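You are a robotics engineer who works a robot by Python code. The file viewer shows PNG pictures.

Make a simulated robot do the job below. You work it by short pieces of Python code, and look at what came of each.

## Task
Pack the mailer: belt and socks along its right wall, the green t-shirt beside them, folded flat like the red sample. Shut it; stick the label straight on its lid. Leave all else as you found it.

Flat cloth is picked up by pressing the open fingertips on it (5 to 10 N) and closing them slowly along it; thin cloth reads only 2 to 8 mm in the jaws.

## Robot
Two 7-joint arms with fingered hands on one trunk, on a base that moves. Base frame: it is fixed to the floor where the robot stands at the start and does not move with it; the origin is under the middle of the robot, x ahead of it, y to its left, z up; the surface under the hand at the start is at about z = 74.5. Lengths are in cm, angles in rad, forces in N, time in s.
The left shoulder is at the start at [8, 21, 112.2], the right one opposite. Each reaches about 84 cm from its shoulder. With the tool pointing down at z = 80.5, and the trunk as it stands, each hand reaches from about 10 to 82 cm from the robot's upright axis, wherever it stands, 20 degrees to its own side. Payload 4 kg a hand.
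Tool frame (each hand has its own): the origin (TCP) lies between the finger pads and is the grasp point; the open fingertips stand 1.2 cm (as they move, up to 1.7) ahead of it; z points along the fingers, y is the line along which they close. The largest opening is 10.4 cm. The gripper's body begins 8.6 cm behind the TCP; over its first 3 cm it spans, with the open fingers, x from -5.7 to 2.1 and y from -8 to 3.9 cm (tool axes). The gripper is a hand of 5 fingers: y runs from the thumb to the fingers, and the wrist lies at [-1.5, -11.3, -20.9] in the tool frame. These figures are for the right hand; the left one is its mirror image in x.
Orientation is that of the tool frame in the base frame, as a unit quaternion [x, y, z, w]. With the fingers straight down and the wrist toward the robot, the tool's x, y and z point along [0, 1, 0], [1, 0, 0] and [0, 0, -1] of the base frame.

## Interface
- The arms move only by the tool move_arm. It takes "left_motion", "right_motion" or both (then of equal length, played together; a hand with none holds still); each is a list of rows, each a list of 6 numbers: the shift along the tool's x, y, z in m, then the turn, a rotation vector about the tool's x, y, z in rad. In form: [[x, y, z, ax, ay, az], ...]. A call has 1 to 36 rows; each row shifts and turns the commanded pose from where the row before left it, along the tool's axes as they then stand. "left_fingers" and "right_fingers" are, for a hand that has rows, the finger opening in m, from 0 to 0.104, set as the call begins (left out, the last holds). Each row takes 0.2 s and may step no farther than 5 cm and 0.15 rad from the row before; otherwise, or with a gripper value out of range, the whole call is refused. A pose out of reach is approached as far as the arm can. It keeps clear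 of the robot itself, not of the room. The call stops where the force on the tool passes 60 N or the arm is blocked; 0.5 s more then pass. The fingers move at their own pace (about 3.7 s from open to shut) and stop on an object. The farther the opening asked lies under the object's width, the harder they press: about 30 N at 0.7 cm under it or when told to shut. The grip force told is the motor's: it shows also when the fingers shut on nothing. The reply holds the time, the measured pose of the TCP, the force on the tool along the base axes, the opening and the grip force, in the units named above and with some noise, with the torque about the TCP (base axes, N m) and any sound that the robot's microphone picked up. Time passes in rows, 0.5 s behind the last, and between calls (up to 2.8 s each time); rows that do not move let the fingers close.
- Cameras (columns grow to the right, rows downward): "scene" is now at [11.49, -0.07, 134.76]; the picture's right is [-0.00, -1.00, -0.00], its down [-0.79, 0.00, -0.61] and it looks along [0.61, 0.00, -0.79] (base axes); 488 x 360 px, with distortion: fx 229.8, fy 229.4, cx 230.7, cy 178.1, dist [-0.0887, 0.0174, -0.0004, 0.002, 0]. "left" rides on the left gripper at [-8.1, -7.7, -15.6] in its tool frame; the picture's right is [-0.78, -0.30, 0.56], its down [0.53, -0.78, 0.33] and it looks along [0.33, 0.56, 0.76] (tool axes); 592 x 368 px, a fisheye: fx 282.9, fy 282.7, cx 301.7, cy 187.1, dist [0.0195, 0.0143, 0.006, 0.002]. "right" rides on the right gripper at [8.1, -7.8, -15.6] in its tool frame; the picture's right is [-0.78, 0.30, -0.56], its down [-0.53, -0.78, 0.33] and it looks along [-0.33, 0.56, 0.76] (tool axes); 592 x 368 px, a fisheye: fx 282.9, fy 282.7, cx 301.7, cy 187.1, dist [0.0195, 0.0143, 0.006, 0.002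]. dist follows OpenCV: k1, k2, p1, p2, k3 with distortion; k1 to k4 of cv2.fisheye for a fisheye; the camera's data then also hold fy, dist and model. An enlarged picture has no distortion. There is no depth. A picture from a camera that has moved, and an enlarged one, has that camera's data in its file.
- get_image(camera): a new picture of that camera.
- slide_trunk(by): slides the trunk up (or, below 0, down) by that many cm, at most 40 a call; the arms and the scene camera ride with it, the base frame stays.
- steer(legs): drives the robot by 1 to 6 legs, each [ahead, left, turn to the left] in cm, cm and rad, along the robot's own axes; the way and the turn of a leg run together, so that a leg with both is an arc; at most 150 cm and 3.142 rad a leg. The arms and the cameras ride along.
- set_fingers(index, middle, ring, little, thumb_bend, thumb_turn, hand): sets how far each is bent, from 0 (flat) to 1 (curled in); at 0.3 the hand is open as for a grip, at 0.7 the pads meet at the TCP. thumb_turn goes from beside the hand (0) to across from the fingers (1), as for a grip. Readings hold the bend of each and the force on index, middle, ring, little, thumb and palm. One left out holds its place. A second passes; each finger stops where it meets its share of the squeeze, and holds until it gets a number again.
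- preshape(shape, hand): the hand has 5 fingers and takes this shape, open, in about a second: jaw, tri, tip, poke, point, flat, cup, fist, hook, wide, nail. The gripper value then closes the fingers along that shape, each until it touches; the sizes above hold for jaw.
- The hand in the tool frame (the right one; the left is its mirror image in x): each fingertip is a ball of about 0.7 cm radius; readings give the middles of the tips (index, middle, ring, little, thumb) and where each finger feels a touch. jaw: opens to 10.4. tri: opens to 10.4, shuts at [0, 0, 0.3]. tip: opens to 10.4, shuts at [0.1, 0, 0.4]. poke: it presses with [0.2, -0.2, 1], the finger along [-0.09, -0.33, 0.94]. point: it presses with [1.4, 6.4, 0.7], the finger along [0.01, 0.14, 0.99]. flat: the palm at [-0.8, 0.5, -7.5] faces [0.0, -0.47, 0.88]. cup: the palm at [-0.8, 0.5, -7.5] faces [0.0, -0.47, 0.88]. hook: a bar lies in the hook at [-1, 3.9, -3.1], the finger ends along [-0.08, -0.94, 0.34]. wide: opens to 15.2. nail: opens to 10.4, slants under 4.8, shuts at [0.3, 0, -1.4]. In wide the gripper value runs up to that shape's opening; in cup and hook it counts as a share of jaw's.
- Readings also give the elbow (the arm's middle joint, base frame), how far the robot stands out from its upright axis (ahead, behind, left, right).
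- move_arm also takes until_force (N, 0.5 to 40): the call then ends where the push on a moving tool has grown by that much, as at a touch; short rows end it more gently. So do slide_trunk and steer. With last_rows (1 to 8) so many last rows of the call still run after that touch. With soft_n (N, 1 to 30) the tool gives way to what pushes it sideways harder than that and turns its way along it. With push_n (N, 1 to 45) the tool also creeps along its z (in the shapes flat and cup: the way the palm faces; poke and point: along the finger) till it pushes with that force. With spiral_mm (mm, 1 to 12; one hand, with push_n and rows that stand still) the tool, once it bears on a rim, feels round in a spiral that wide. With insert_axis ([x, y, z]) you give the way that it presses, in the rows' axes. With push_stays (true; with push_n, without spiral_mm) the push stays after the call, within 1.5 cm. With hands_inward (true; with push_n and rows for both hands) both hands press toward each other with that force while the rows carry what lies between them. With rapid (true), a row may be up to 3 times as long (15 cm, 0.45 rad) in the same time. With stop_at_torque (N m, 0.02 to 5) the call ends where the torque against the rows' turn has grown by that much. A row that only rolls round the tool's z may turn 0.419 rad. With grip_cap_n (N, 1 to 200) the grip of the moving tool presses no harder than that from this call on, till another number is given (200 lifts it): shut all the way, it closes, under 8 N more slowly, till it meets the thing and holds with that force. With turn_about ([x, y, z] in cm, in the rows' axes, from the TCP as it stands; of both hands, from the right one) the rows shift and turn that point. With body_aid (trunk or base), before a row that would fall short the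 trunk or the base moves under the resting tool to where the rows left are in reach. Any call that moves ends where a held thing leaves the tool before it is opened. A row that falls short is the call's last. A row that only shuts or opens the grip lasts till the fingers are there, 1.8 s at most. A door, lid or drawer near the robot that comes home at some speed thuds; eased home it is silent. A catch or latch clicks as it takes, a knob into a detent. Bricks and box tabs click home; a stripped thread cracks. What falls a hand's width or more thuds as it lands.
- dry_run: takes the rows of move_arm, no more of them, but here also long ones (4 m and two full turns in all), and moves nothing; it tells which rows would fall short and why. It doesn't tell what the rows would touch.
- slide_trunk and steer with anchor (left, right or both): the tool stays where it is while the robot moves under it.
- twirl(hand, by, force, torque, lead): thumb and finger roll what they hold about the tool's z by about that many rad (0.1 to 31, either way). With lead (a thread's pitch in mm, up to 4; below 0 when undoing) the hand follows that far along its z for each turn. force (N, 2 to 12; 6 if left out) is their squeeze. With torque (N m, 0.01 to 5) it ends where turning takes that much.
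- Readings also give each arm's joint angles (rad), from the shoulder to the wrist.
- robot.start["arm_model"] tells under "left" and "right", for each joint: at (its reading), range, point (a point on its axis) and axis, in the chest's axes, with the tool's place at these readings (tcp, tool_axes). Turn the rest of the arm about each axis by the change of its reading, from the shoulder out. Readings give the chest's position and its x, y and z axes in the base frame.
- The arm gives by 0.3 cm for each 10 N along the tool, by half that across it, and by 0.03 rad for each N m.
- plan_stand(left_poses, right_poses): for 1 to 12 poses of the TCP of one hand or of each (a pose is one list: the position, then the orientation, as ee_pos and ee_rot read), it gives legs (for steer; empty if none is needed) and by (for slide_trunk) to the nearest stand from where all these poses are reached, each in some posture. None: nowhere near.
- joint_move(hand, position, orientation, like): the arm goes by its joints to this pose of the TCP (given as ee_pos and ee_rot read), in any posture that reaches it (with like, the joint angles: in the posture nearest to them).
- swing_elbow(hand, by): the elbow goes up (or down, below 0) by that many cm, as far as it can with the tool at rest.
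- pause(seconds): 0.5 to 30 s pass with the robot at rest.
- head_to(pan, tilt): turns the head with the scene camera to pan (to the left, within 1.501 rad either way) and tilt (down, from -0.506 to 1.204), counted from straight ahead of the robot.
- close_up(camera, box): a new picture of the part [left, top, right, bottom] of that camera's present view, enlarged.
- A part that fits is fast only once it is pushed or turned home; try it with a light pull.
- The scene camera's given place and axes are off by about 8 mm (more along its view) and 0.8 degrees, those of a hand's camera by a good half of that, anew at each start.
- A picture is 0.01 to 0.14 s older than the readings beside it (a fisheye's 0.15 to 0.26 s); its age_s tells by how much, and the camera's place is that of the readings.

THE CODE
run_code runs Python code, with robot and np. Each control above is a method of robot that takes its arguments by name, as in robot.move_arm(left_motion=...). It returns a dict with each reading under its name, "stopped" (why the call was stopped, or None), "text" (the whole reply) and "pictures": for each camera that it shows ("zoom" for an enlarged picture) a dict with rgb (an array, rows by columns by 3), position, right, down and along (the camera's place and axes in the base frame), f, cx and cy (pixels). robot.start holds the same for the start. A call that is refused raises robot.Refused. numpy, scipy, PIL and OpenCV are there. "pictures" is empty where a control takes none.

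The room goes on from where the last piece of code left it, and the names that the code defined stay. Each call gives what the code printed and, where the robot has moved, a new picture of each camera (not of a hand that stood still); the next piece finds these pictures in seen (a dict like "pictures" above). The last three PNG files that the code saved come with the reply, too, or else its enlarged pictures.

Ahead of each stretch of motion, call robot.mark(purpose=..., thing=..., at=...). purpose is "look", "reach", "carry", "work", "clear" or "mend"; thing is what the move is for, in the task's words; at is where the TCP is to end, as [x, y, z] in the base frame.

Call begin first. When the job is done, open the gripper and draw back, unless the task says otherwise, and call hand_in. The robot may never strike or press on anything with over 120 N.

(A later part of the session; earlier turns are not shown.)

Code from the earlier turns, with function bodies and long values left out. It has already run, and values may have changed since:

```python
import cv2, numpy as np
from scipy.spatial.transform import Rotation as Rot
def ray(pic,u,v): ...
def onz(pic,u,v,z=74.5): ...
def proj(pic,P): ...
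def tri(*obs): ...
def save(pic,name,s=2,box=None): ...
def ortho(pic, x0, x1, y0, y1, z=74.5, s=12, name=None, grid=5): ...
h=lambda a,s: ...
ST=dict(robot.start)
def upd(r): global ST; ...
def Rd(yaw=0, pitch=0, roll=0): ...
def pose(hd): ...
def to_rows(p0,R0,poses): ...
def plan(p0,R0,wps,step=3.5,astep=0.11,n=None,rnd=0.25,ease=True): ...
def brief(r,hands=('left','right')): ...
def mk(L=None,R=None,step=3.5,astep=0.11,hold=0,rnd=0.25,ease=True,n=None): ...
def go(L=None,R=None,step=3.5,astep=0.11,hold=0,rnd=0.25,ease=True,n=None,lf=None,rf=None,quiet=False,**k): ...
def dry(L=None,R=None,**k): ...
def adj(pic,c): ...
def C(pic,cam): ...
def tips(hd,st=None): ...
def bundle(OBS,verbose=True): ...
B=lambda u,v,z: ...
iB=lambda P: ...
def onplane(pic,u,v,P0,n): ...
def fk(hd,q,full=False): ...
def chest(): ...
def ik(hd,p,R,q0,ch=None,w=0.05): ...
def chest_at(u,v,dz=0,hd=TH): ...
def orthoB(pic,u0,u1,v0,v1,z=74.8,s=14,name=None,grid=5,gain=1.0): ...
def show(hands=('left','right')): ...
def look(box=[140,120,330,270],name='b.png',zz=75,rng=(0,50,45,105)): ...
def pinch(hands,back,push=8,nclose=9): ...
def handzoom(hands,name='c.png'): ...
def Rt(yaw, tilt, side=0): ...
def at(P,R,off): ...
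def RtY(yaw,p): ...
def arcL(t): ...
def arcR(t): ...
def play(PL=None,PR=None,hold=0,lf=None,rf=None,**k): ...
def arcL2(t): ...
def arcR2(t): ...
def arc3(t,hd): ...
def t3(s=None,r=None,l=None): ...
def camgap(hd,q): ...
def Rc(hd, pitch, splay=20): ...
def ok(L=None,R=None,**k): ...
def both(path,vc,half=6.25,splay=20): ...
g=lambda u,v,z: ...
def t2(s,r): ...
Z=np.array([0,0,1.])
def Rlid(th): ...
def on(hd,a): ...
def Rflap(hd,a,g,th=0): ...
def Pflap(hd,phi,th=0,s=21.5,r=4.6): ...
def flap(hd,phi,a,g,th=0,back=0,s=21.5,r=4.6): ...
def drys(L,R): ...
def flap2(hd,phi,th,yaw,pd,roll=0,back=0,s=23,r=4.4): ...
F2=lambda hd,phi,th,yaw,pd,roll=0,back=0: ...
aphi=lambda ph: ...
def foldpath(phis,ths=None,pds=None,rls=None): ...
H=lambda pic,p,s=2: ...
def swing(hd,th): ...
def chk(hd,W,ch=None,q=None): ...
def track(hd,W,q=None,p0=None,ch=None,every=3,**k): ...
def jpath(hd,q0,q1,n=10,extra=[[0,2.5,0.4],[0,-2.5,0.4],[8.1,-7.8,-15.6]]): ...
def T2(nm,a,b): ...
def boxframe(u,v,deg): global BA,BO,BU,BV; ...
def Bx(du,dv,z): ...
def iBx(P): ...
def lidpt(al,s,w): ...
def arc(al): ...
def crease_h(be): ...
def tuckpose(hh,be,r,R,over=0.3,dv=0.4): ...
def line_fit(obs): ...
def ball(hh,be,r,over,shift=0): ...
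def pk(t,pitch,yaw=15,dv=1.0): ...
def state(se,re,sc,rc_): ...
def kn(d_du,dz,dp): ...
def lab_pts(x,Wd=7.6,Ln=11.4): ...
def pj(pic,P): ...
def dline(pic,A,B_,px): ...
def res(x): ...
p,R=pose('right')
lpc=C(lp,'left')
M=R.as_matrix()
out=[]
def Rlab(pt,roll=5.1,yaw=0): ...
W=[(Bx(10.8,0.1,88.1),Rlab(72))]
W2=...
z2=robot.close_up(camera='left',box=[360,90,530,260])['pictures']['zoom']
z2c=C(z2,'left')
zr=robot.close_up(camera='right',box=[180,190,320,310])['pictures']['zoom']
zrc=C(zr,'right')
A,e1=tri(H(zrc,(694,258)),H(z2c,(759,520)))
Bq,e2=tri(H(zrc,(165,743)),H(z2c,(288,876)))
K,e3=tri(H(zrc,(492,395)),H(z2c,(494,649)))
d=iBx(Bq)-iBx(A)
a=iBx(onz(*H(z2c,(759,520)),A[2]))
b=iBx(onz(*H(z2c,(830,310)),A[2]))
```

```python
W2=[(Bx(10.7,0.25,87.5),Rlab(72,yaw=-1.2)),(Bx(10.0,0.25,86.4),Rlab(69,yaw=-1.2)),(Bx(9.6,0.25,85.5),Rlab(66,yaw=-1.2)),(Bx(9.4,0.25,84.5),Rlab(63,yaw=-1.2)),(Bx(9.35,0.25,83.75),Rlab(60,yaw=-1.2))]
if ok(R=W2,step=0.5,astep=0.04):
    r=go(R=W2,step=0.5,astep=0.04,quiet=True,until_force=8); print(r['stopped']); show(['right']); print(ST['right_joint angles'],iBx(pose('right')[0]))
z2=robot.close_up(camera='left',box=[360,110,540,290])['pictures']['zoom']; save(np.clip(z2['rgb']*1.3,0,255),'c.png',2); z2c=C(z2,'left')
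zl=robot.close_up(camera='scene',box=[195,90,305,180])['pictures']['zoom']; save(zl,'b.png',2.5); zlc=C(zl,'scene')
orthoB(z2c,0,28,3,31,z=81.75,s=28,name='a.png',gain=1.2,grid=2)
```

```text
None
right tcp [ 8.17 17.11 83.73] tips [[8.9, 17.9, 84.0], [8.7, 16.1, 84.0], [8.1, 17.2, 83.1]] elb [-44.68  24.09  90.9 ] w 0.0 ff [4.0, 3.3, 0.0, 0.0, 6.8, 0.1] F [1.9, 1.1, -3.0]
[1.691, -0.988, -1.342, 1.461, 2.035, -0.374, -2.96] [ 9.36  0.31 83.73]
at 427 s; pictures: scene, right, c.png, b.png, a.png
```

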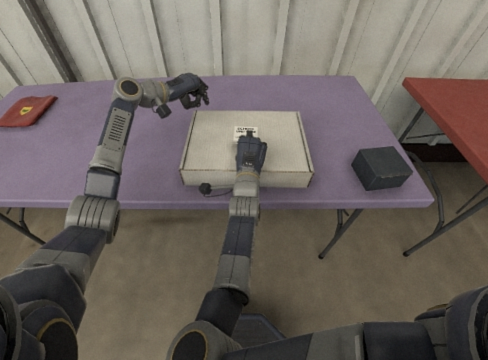

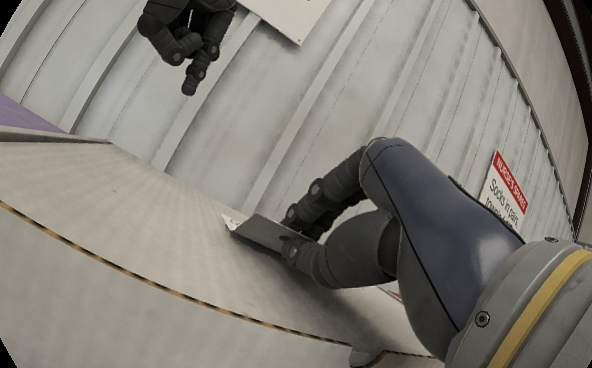

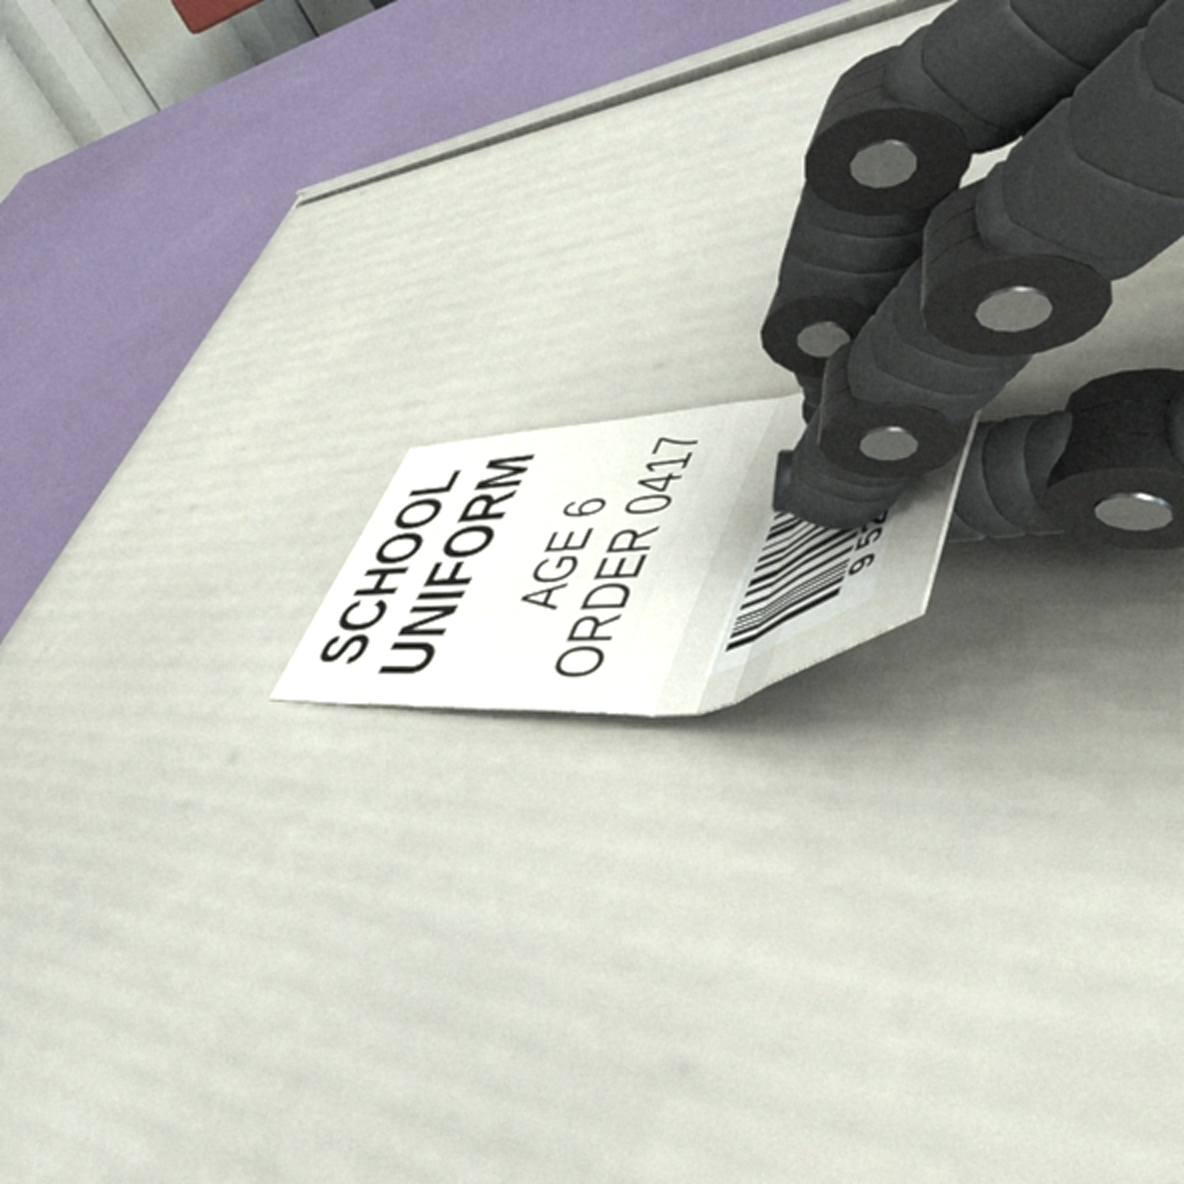

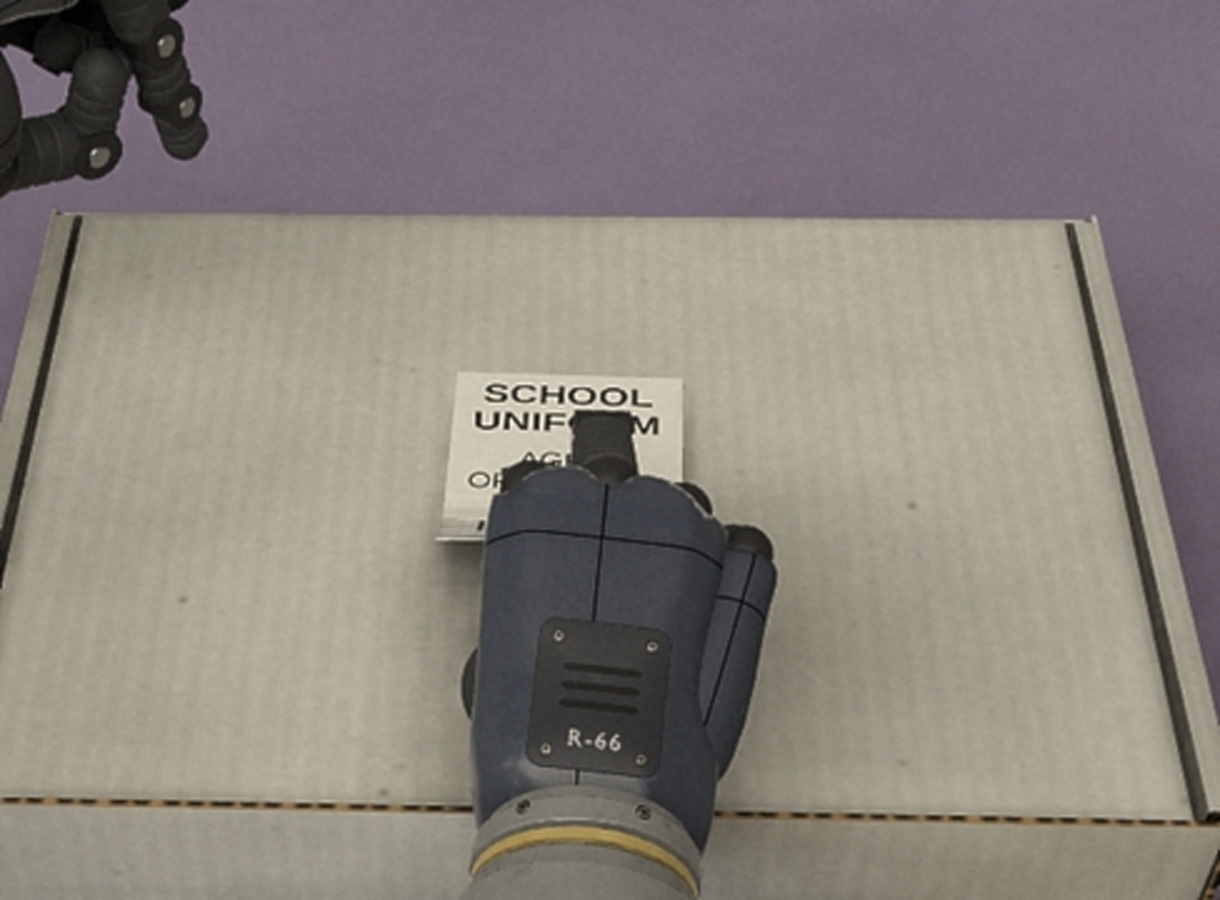

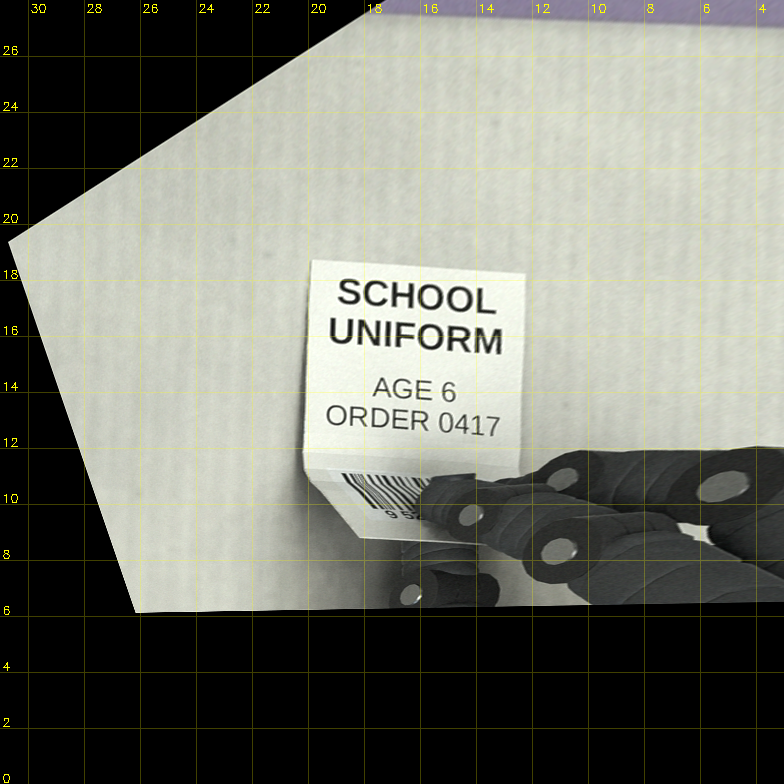

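```python
oPL=np.array([-0.2,0.1,0.38]); Rq=RtY(-65,33)
def lk(du,dv,z,R=None):
    R=R or Rq; return (at(Bx(du,dv,z),R,oPL),R)
WL=[lk(18.3,4,87.5),lk(17.8,0.2,84.2)]
WR=[(Bx(9.35,0.05,83.75),Rlab(60,yaw=0.1))]
robot.mark(purpose='work',thing='the label',at=lk(17.8,0.2,82.3)[0].tolist())
if ok(L=WL,R=WR,step=2.2):
    r=go(L=WL,R=WR,step=2.2,quiet=True); print(r['stopped']); show()
zl=robot.close_up(camera='scene',box=[195,90,305,180])['pictures']['zoom']; save(zl,'b.png',2.5); zlc=C(zl,'scene')
z2=robot.get_image(camera='left')['pictures']['left']; z2c=C(z2,'left')
orthoB(z2c,0,28,3,31,z=81.75,s=28,name='a.png',gain=1.2,grid=2)
```

```text
None
left tcp [16.63 17.02 84.44] tips [[16.5, 16.7, 84.2], [16.2, 20.0, 88.1], [15.1, 19.0, 87.7]] elb [-20.18  42.99  91.5 ] w 0.0 ff [0.1, 0.1, 0.1, 0.1, 0.1, 0.0] F [-1.7, 0.2, 2.0]
right tcp [ 8.15 16.84 83.74] tips [[8.9, 17.6, 84.0], [8.7, 15.9, 84.0], [8.1, 16.9, 83.1]] elb [-44.83  23.34  89.8 ] w 0.0 ff [3.9, 3.3, 0.0, 0.0, 7.0, 0.1] F [1.9, 3.1, -2.9]
at 429 s; pictures: scene, left, b.png, a.png
```

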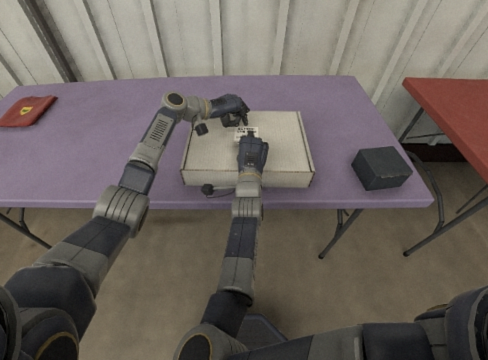

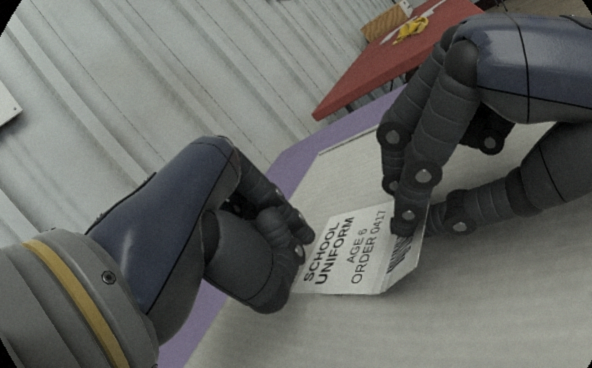

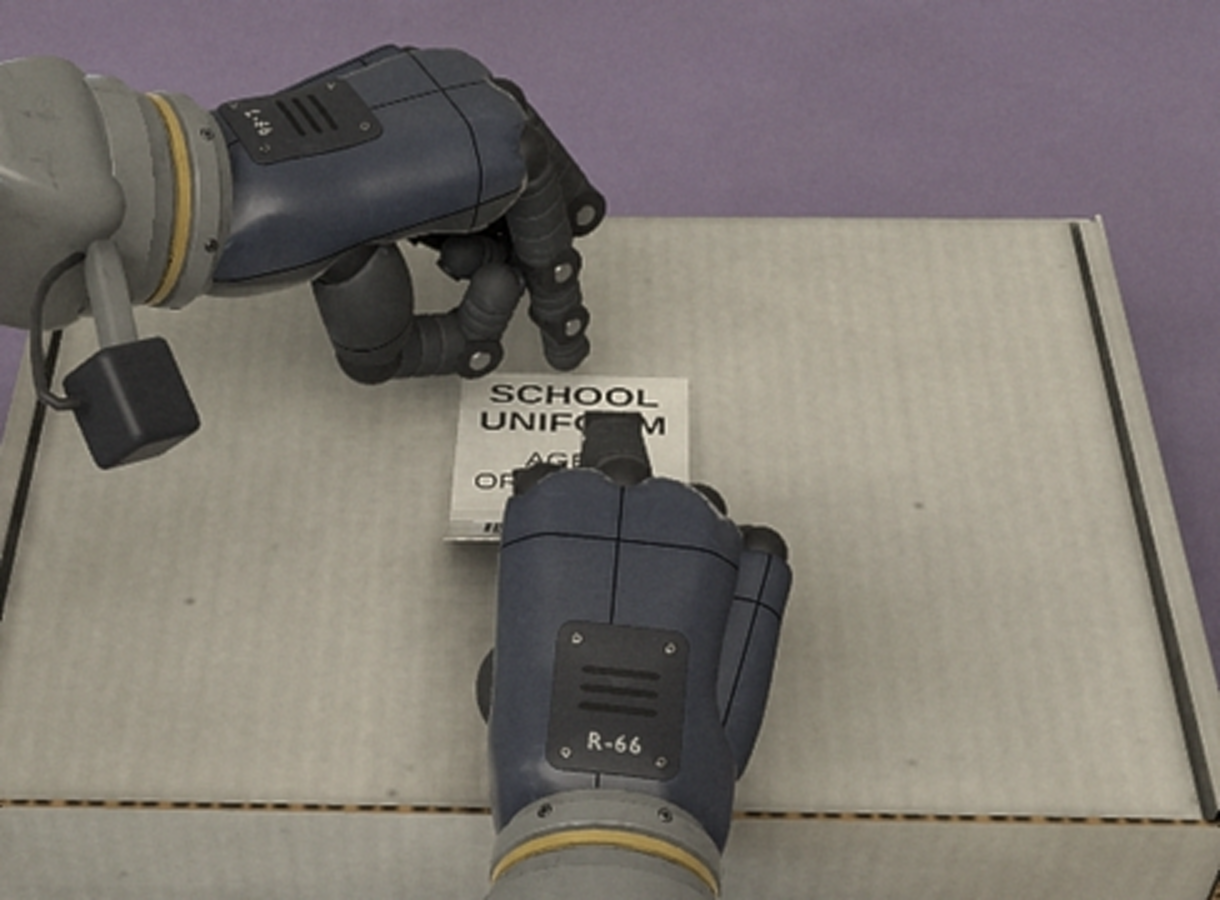

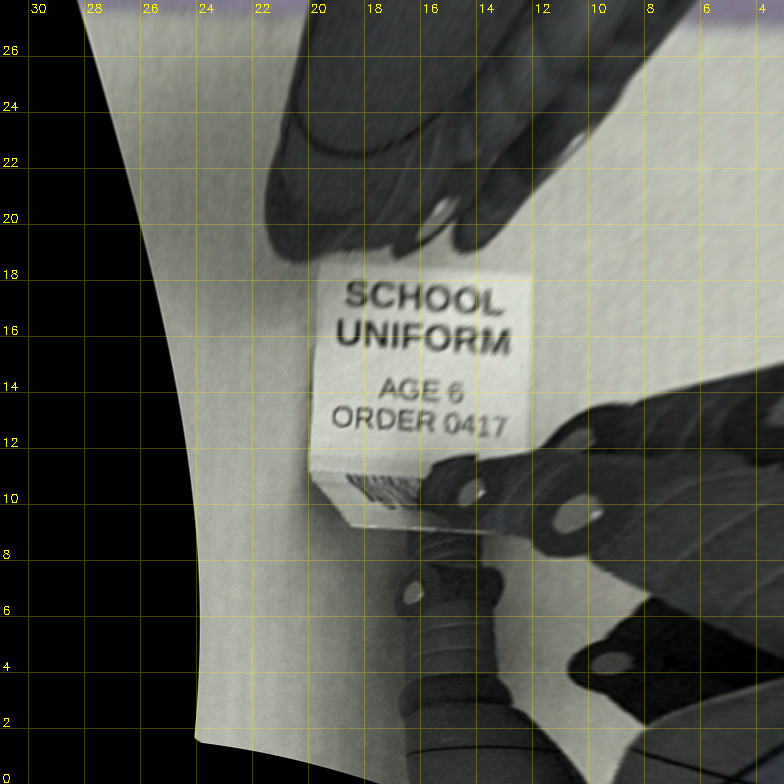

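```python
r=go(L=[lk(17.8,0.1,82.15)],step=0.5,quiet=True,until_force=10); print(r['stopped']); show(['left']); print(iBx(tips('left')[0]))
p,R=pose('right')
W=[(p+0.35*Z-0.1*BU,R),(p+0.55*Z-1.2*BU,R),(p+0.7*Z-3.5*BU,R)]
robot.mark(purpose='clear',thing='the label',at=W[-1][0].tolist())
PR=[(p+0.1*Z,R),(p+0.25*Z,R),(p+0.4*Z,R),(p+0.5*Z-0.3*BU,R),(p+0.55*Z-0.9*BU,R),(p+0.6*Z-1.7*BU,R),(p+0.65*Z-2.6*BU,R),(p+0.7*Z-3.3*BU,R),(p+0.7*Z-3.6*BU,R)]
t=drys(None,PR); print(t[:30])
if t.startswith('every row'):
    r=play(None,PR,rf=1.3); show()
zl=robot.close_up(camera='scene',box=[195,90,305,180])['pictures']['zoom']; save(zl,'b.png',2.5); zlc=C(zl,'scene')
z2=robot.close_up(camera='left',box=[280,130,520,340])['pictures']['zoom']; save(np.clip(z2['rgb']*1.4,0,255),'c.png',1.8); z2c=C(z2,'left')
```

```text
None
left tcp [16.66 17.07 82.66] tips [[16.6, 16.8, 82.4], [16.2, 20.1, 86.4], [15.1, 19.0, 85.9]] elb [-20.31  42.66  91.1 ] w 0.0 ff [3.0, 0.1, 0.1, 0.0, 0.0, 0.0] F [-3.7, 0.5, 3.7]
[17.75  0.23 82.45]
every row is in reach
right fi
stopped None []
left tcp [16.62 17.01 82.67] tips [[16.5, 16.8, 82.5], [16.2, 20.0, 86.4], [15.1, 18.9, 86.0]] elb [-20.31  42.66  91.2 ] w 0.0 ff [3.3, 0.0, 0.1, 0.1, 0.1, 0.1] F [-4.3, -0.1, 3.9]
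right tcp [ 4.51 16.9  84.43] tips [[5.6, 17.6, 85.4], [5.4, 15.9, 85.3], [4.0, 17.0, 83.0]] elb [-48.52  23.37  90.1 ] w 1.36 ff [0.1, 0.0, 0.1, 0.0, 0.7, 0.0] F [3.5, -1.0, -3.4]
at 433 s; pictures: scene, right, left, b.png, c.png
```

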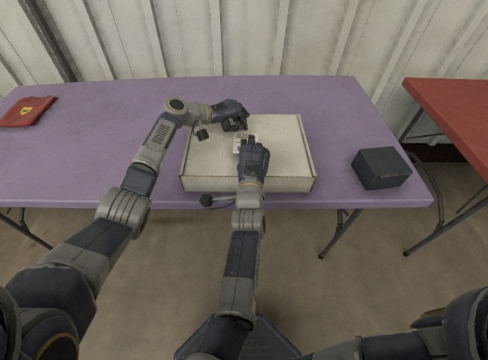

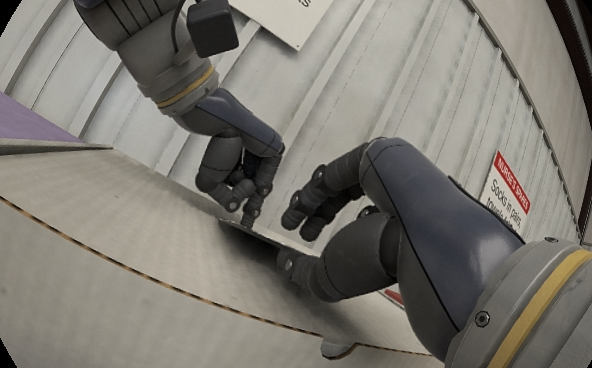

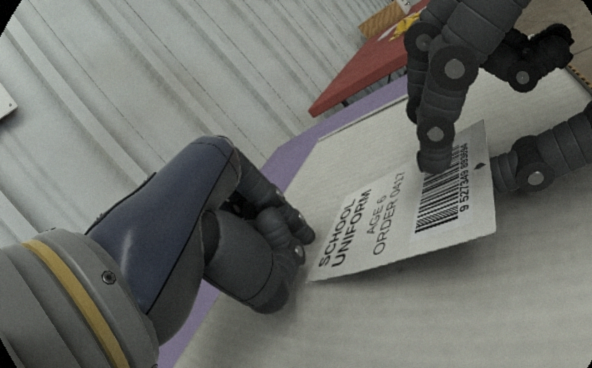

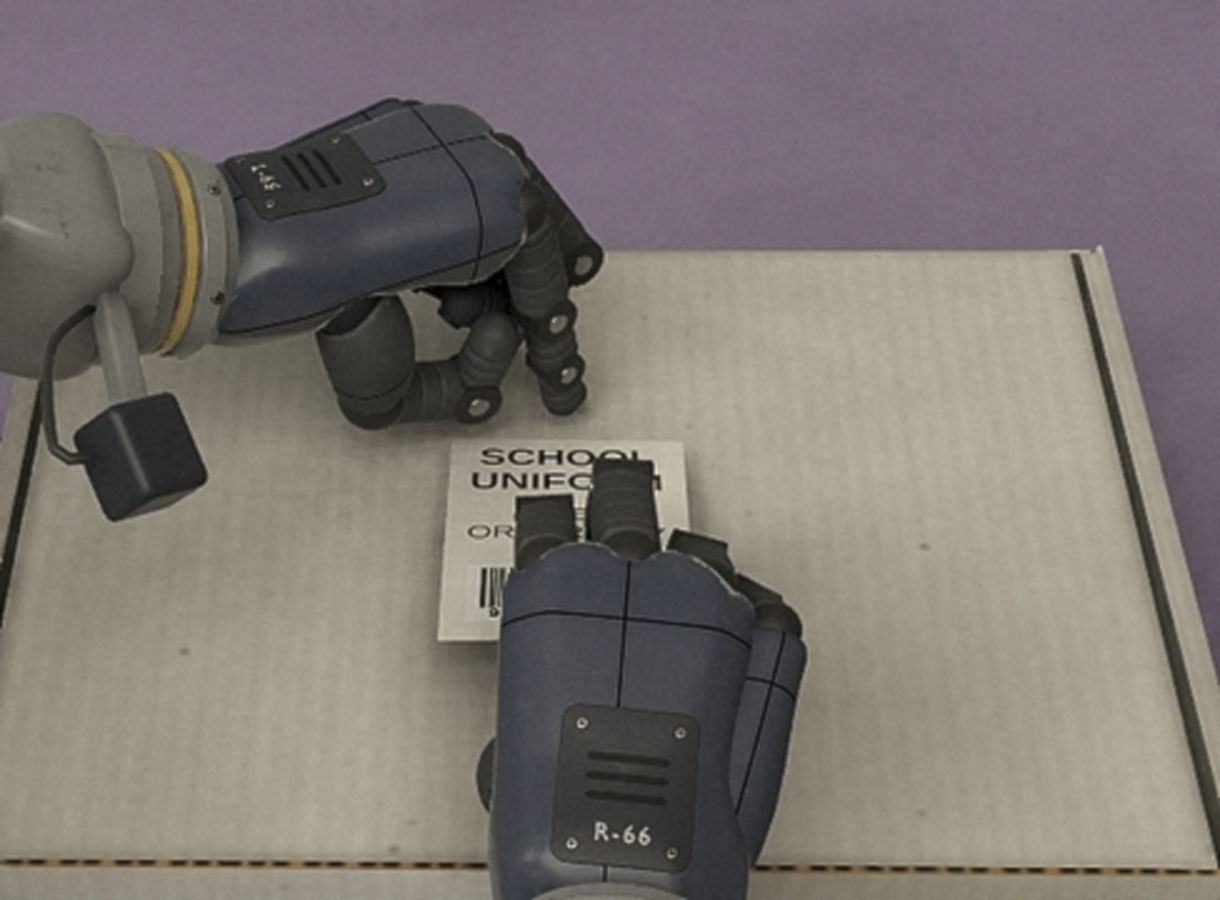

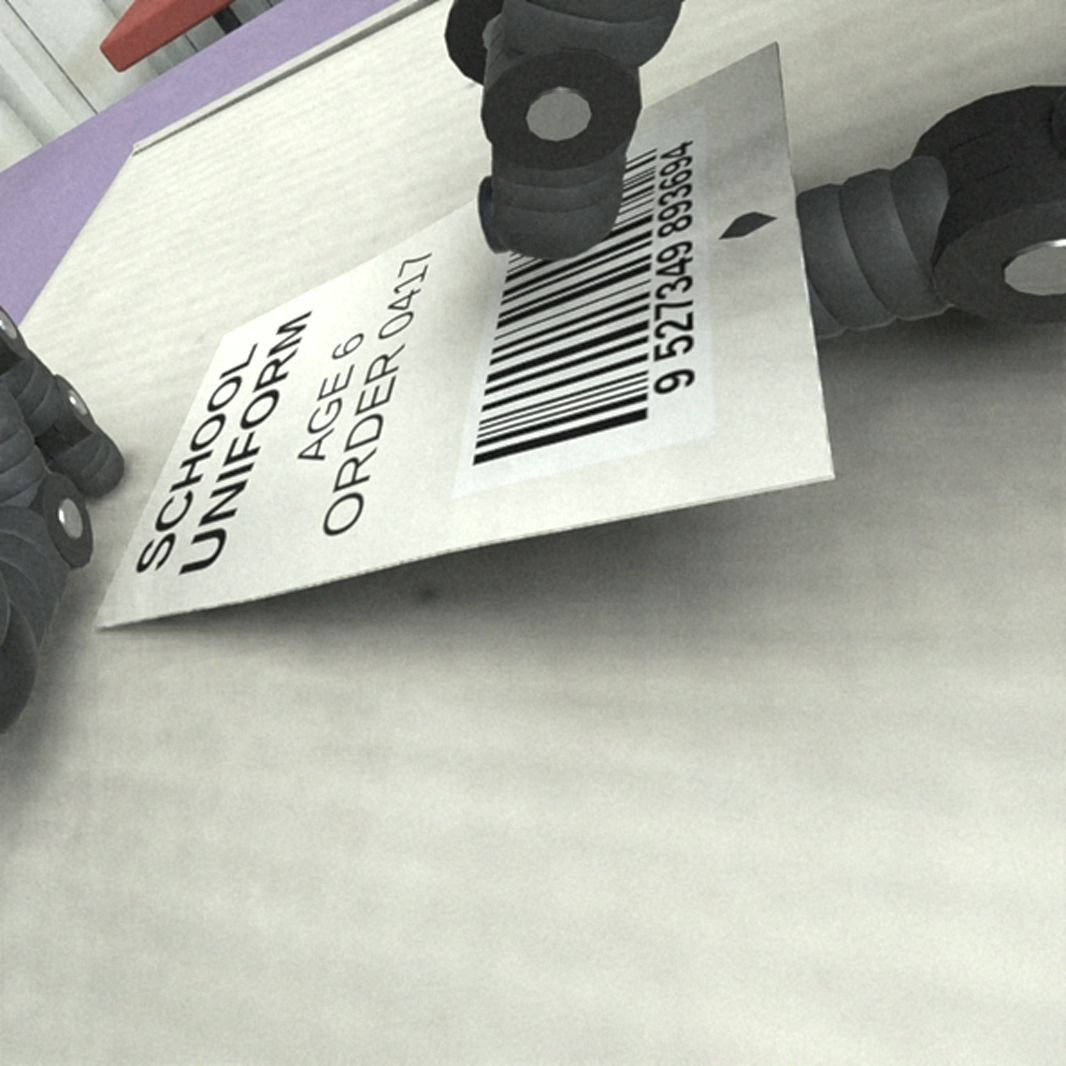

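```python
zb=robot.close_up(camera='scene',box=[165,95,325,215])['pictures']['zoom']; save(zb,'b.png',2.5); zbc=C(zb,'scene')
for nm,px in(('TL',(451,440)),('TR',(685,443))): print(nm,iB(onz(*H(zlc,px,2.5),81.75)))
print('left cam far-left',iB(onz(*H(z2c,(97,629),1.8),81.75)),'near-left',[iB(x) if i==0 else x for i,x in enumerate(tri(H(z2c,(834,477),1.8),H(zlc,(438,641),2.5)))])
print(ST['right_touch'],ST['left_touch'])
zr=robot.close_up(camera='right',box=[200,190,340,310])['pictures']['zoom']; save(np.clip(zr['rgb']*1.4,0,255),'a.png',2); zrc=C(zr,'right')
```

```text
TL [14.62 20.45 81.75]
TR [14.42 12.76 81.75]
left cam far-left [15.17 20.09 81.75] near-left [array([ 3.96, 20.65, 83.58]), [0.32, 0.32]]
[None, None, None, None, [0.08, -0.75, -0.14]] [[-0.2, -0.2, 0.7], None, None, None, None]
at 433 s; pictures: b.png, a.png
```

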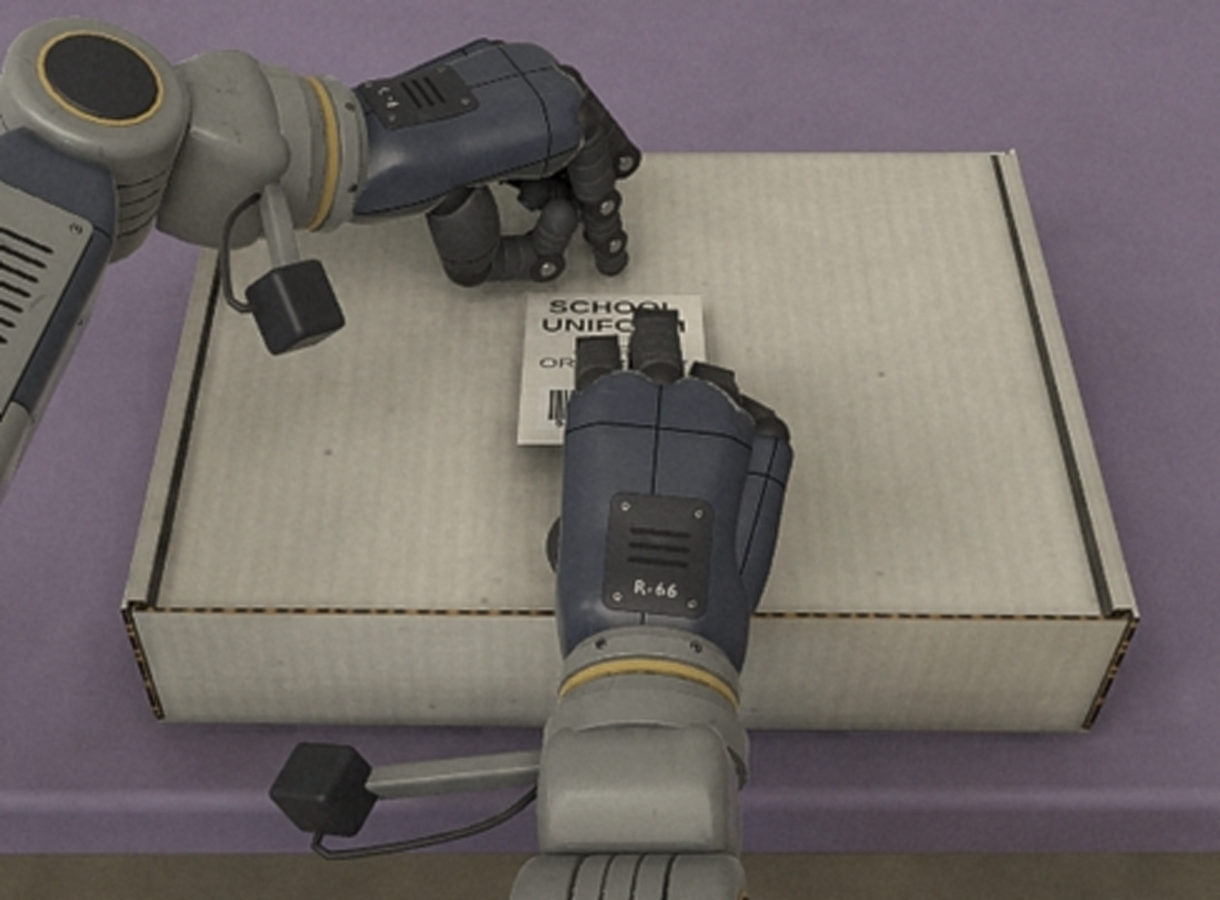

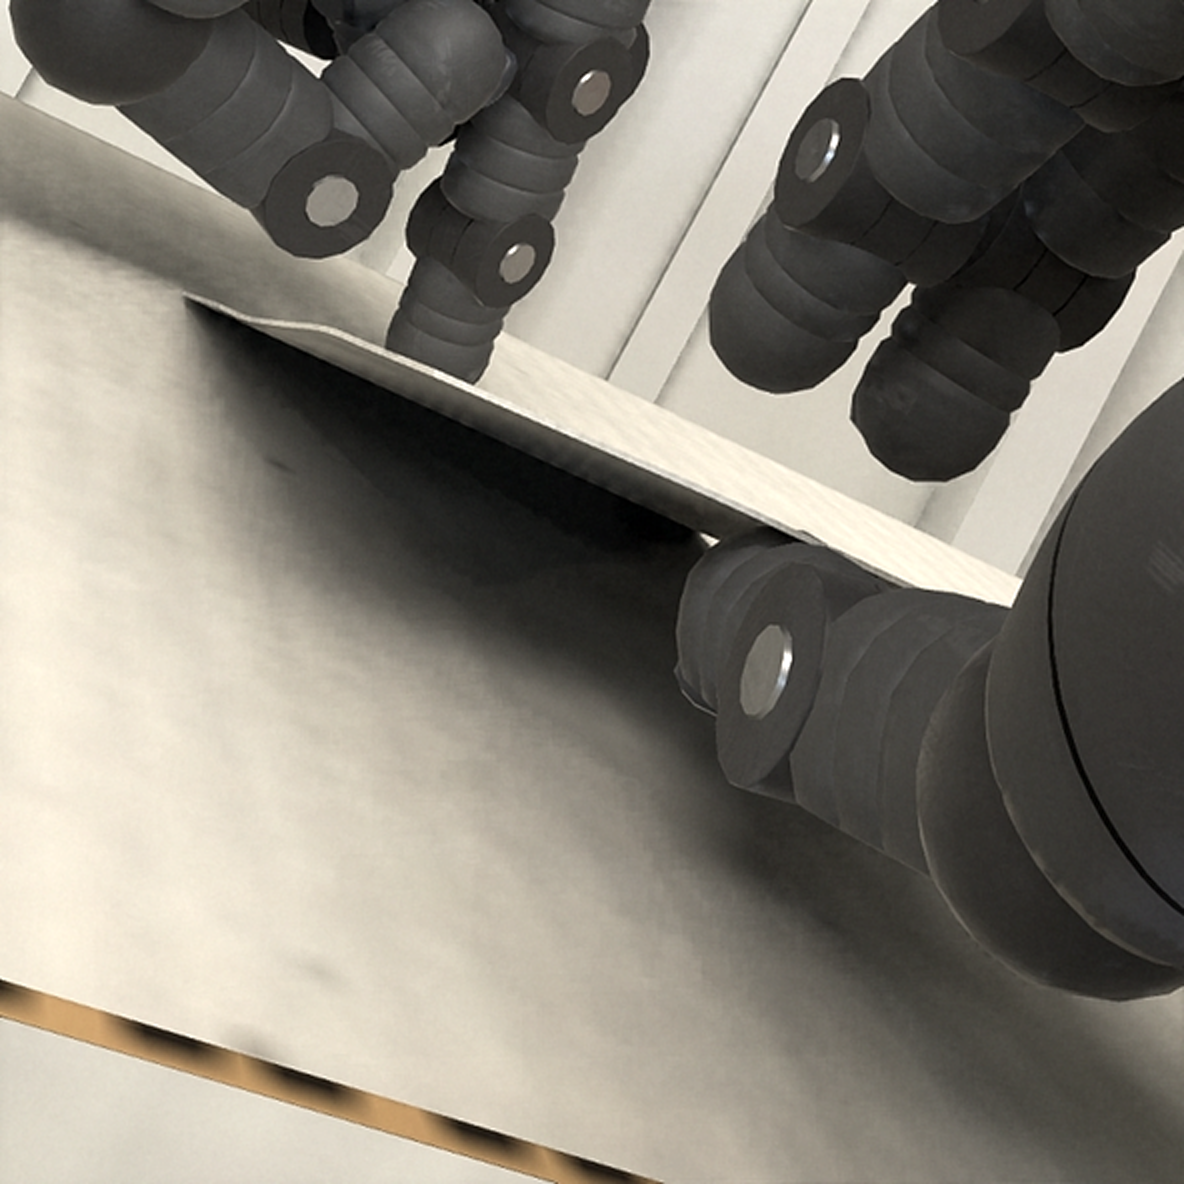

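```python
for nm,px in(('FL',(123,603)),('FR',(1139,617)),('BR',(1015,151)),('hinge',(700,152))): print(nm,iB(onz(*H(zbc,px,2.5),81.8)))
def lkB(u,v,z,R=None):
    R=R or Rq; return (at(B(u,v,z),R,oPL),R)
W=[lkB(16.3,16.7,83.6),lkB(14.5,16.6,84.0),lkB(12.7,16.6,83.6),lkB(12.6,16.6,82.7)]
robot.mark(purpose='mend',thing='the label',at=lkB(12.6,16.6,82.0)[0].tolist())
if ok(L=W,step=1.0):
    r=go(L=W,step=1.0,rnd=0.12,quiet=True); print(r['stopped'])
    r=go(L=[lkB(12.6,16.6,81.3)],step=0.35,quiet=True,hold=3); print(r['stopped'],ST['left_mean force']); show()
z2=robot.close_up(camera='left',box=[280,130,520,340])['pictures']['zoom']; save(np.clip(z2['rgb']*1.4,0,255),'c.png',1.8); z2c=C(z2,'left')
zr=robot.close_up(camera='right',box=[200,190,340,310])['pictures']['zoom']; save(np.clip(zr['rgb']*1.4,0,255),'a.png',2); zrc=C(zr,'right')
```

```text
FL [-2.9  35.71 81.8 ]
FR [-3.65 -2.23 81.8 ]
BR [24.68 -2.7  81.8 ]
hinge [24.75 12.23 81.8 ]
None
None [-5.02, 2.23, 15.28]
left tcp [12.7  17.   82.53] tips [[12.6, 16.8, 82.3], [12.2, 20.0, 86.2], [11.1, 19.0, 85.8]] elb [-23.38  44.56  87.3 ] w 0.0 ff [13.6, 0.1, 0.0, 0.0, 0.1, 0.2] F [-3.1, -1.1, 14.8]
right tcp [ 4.46 16.95 84.46] tips [[5.5, 17.7, 85.4], [5.4, 16.0, 85.4], [4.1, 17.1, 83.1]] elb [-48.42  23.39  90.1 ] w 1.28 ff [0.0, 0.0, 0.1, 0.1, 0.5, 0.0] F [3.7, 0.4, -3.3]
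at 438 s; pictures: scene, left, c.png, a.png
```

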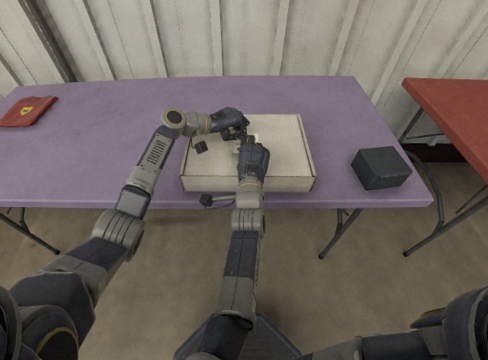

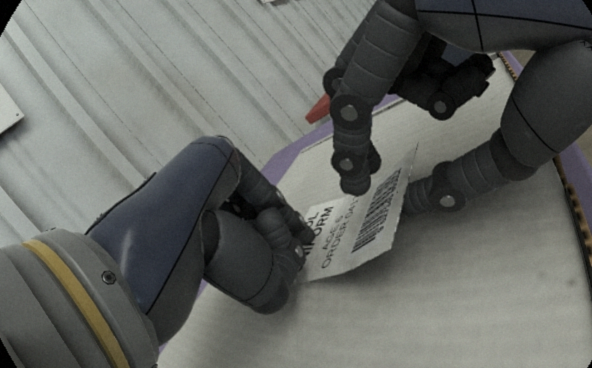

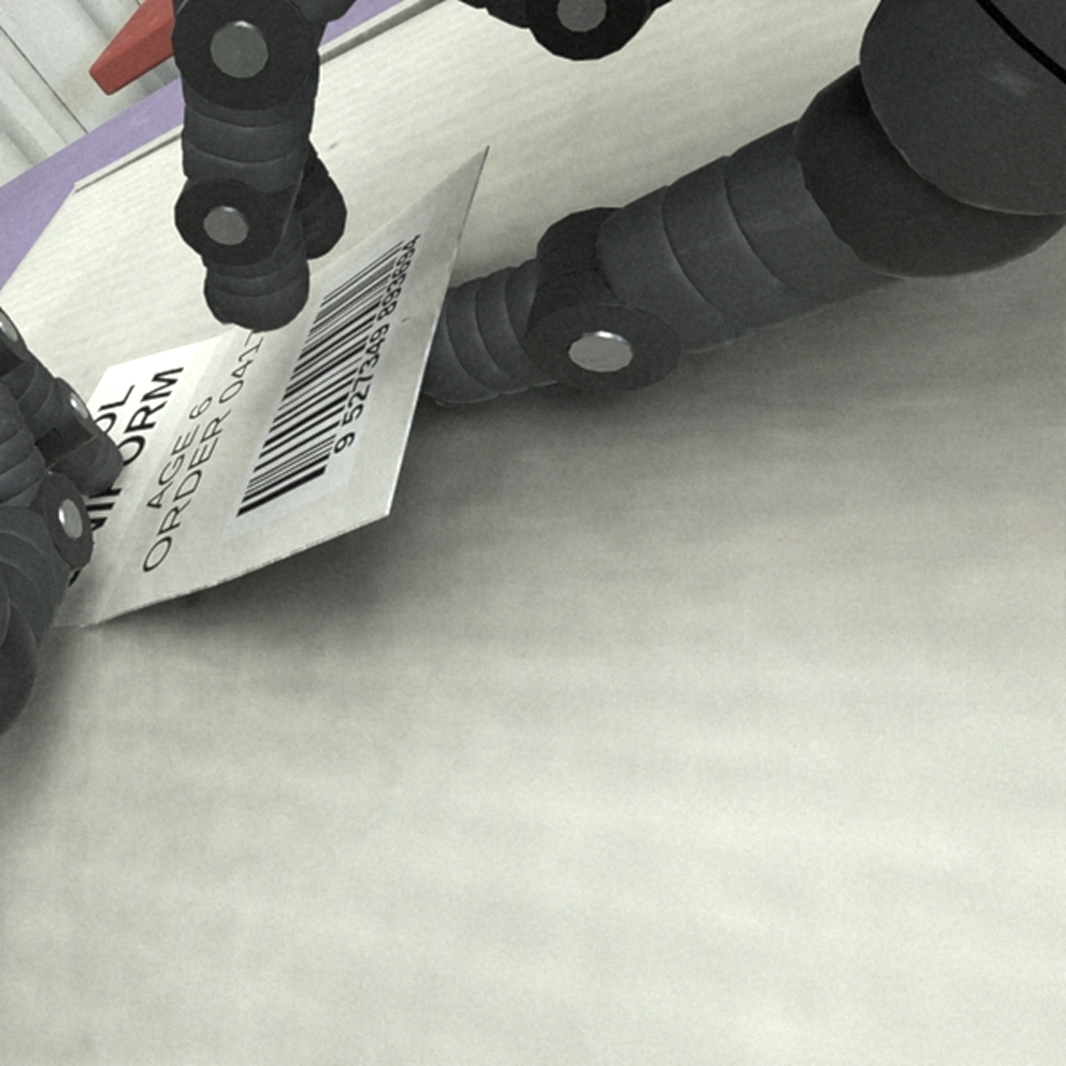

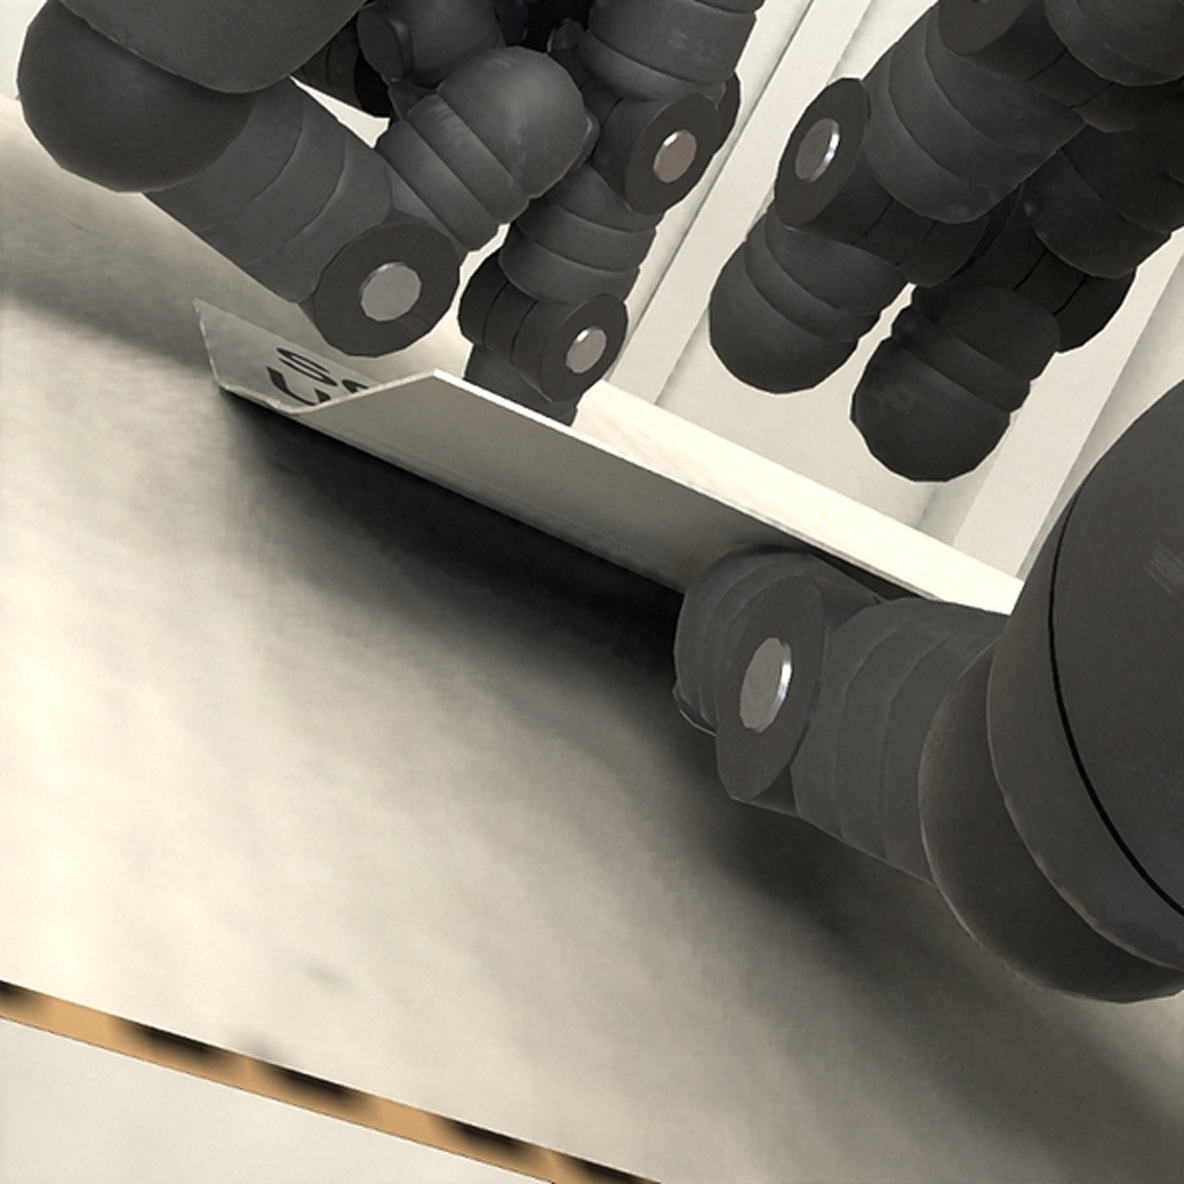

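```python
p,R=pose('right'); Tb=tips('right')[4]; oTb=R.inv().apply(Tb-p)
def th_(back,dp,dz=0):
    Rn=Rot.from_rotvec(BV*np.radians(dp))*R; return (at(Tb-back*BU+dz*Z,Rn,oTb),Rn)
PR=[th_(0.05,3),th_(0.15,8),th_(0.3,13),th_(0.55,17),th_(0.9,20),th_(1.4,20),th_(2.0,20),th_(2.4,20)]
robot.mark(purpose='clear',thing='the label',at=PR[-1][0].tolist())
t=drys(None,PR); print(t[:250])
if t.startswith('every row'):
    r=play(None,PR,until_force=12); show(); print(ST['right_joint angles'])
z2=robot.close_up(camera='left',box=[280,130,520,340])['pictures']['zoom']; save(np.clip(z2['rgb']*1.4,0,255),'c.png',1.8); z2c=C(z2,'left')
zr=robot.close_up(camera='right',box=[200,170,340,290])['pictures']['zoom']; save(np.clip(zr['rgb']*1.4,0,255),'a.png',1.6); zrc=C(zr,'right')
```

```text
every row is in reach
right fingertips at the last pose, as now bent (base frame): [[57.3, 2.2, 84.8], [56.8, 0.5, 84.8], [51.1, 0.5, 87.9], [50.3, -0.5, 88.3], [55.0, 2.1, 83.1]]
stopped None []
left tcp [12.63 17.12 82.48] tips [[12.6, 16.7, 82.3], [12.1, 20.1, 86.2], [11.0, 19.1, 85.7]] elb [-23.38  44.56  87.3 ] w 0.0 ff [13.0, 0.0, 0.0, 0.1, 0.0, 0.0] F [-5.9, 3.0, 12.6]
right tcp [ 2.61 17.07 84.21] tips [[4.0, 17.8, 84.8], [3.8, 16.1, 84.7], [1.7, 17.2, 83.0]] elb [-47.86  15.95  82.5 ] w 1.33 ff [0.1, 0.0, 0.0, 0.0, 0.0, 0.1] F [1.7, 0.1, -1.5]
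[1.56, -0.627, -1.81, 1.768, 2.175, 0.555, -2.761]
at 441 s; pictures: scene, right, c.png, a.png
```

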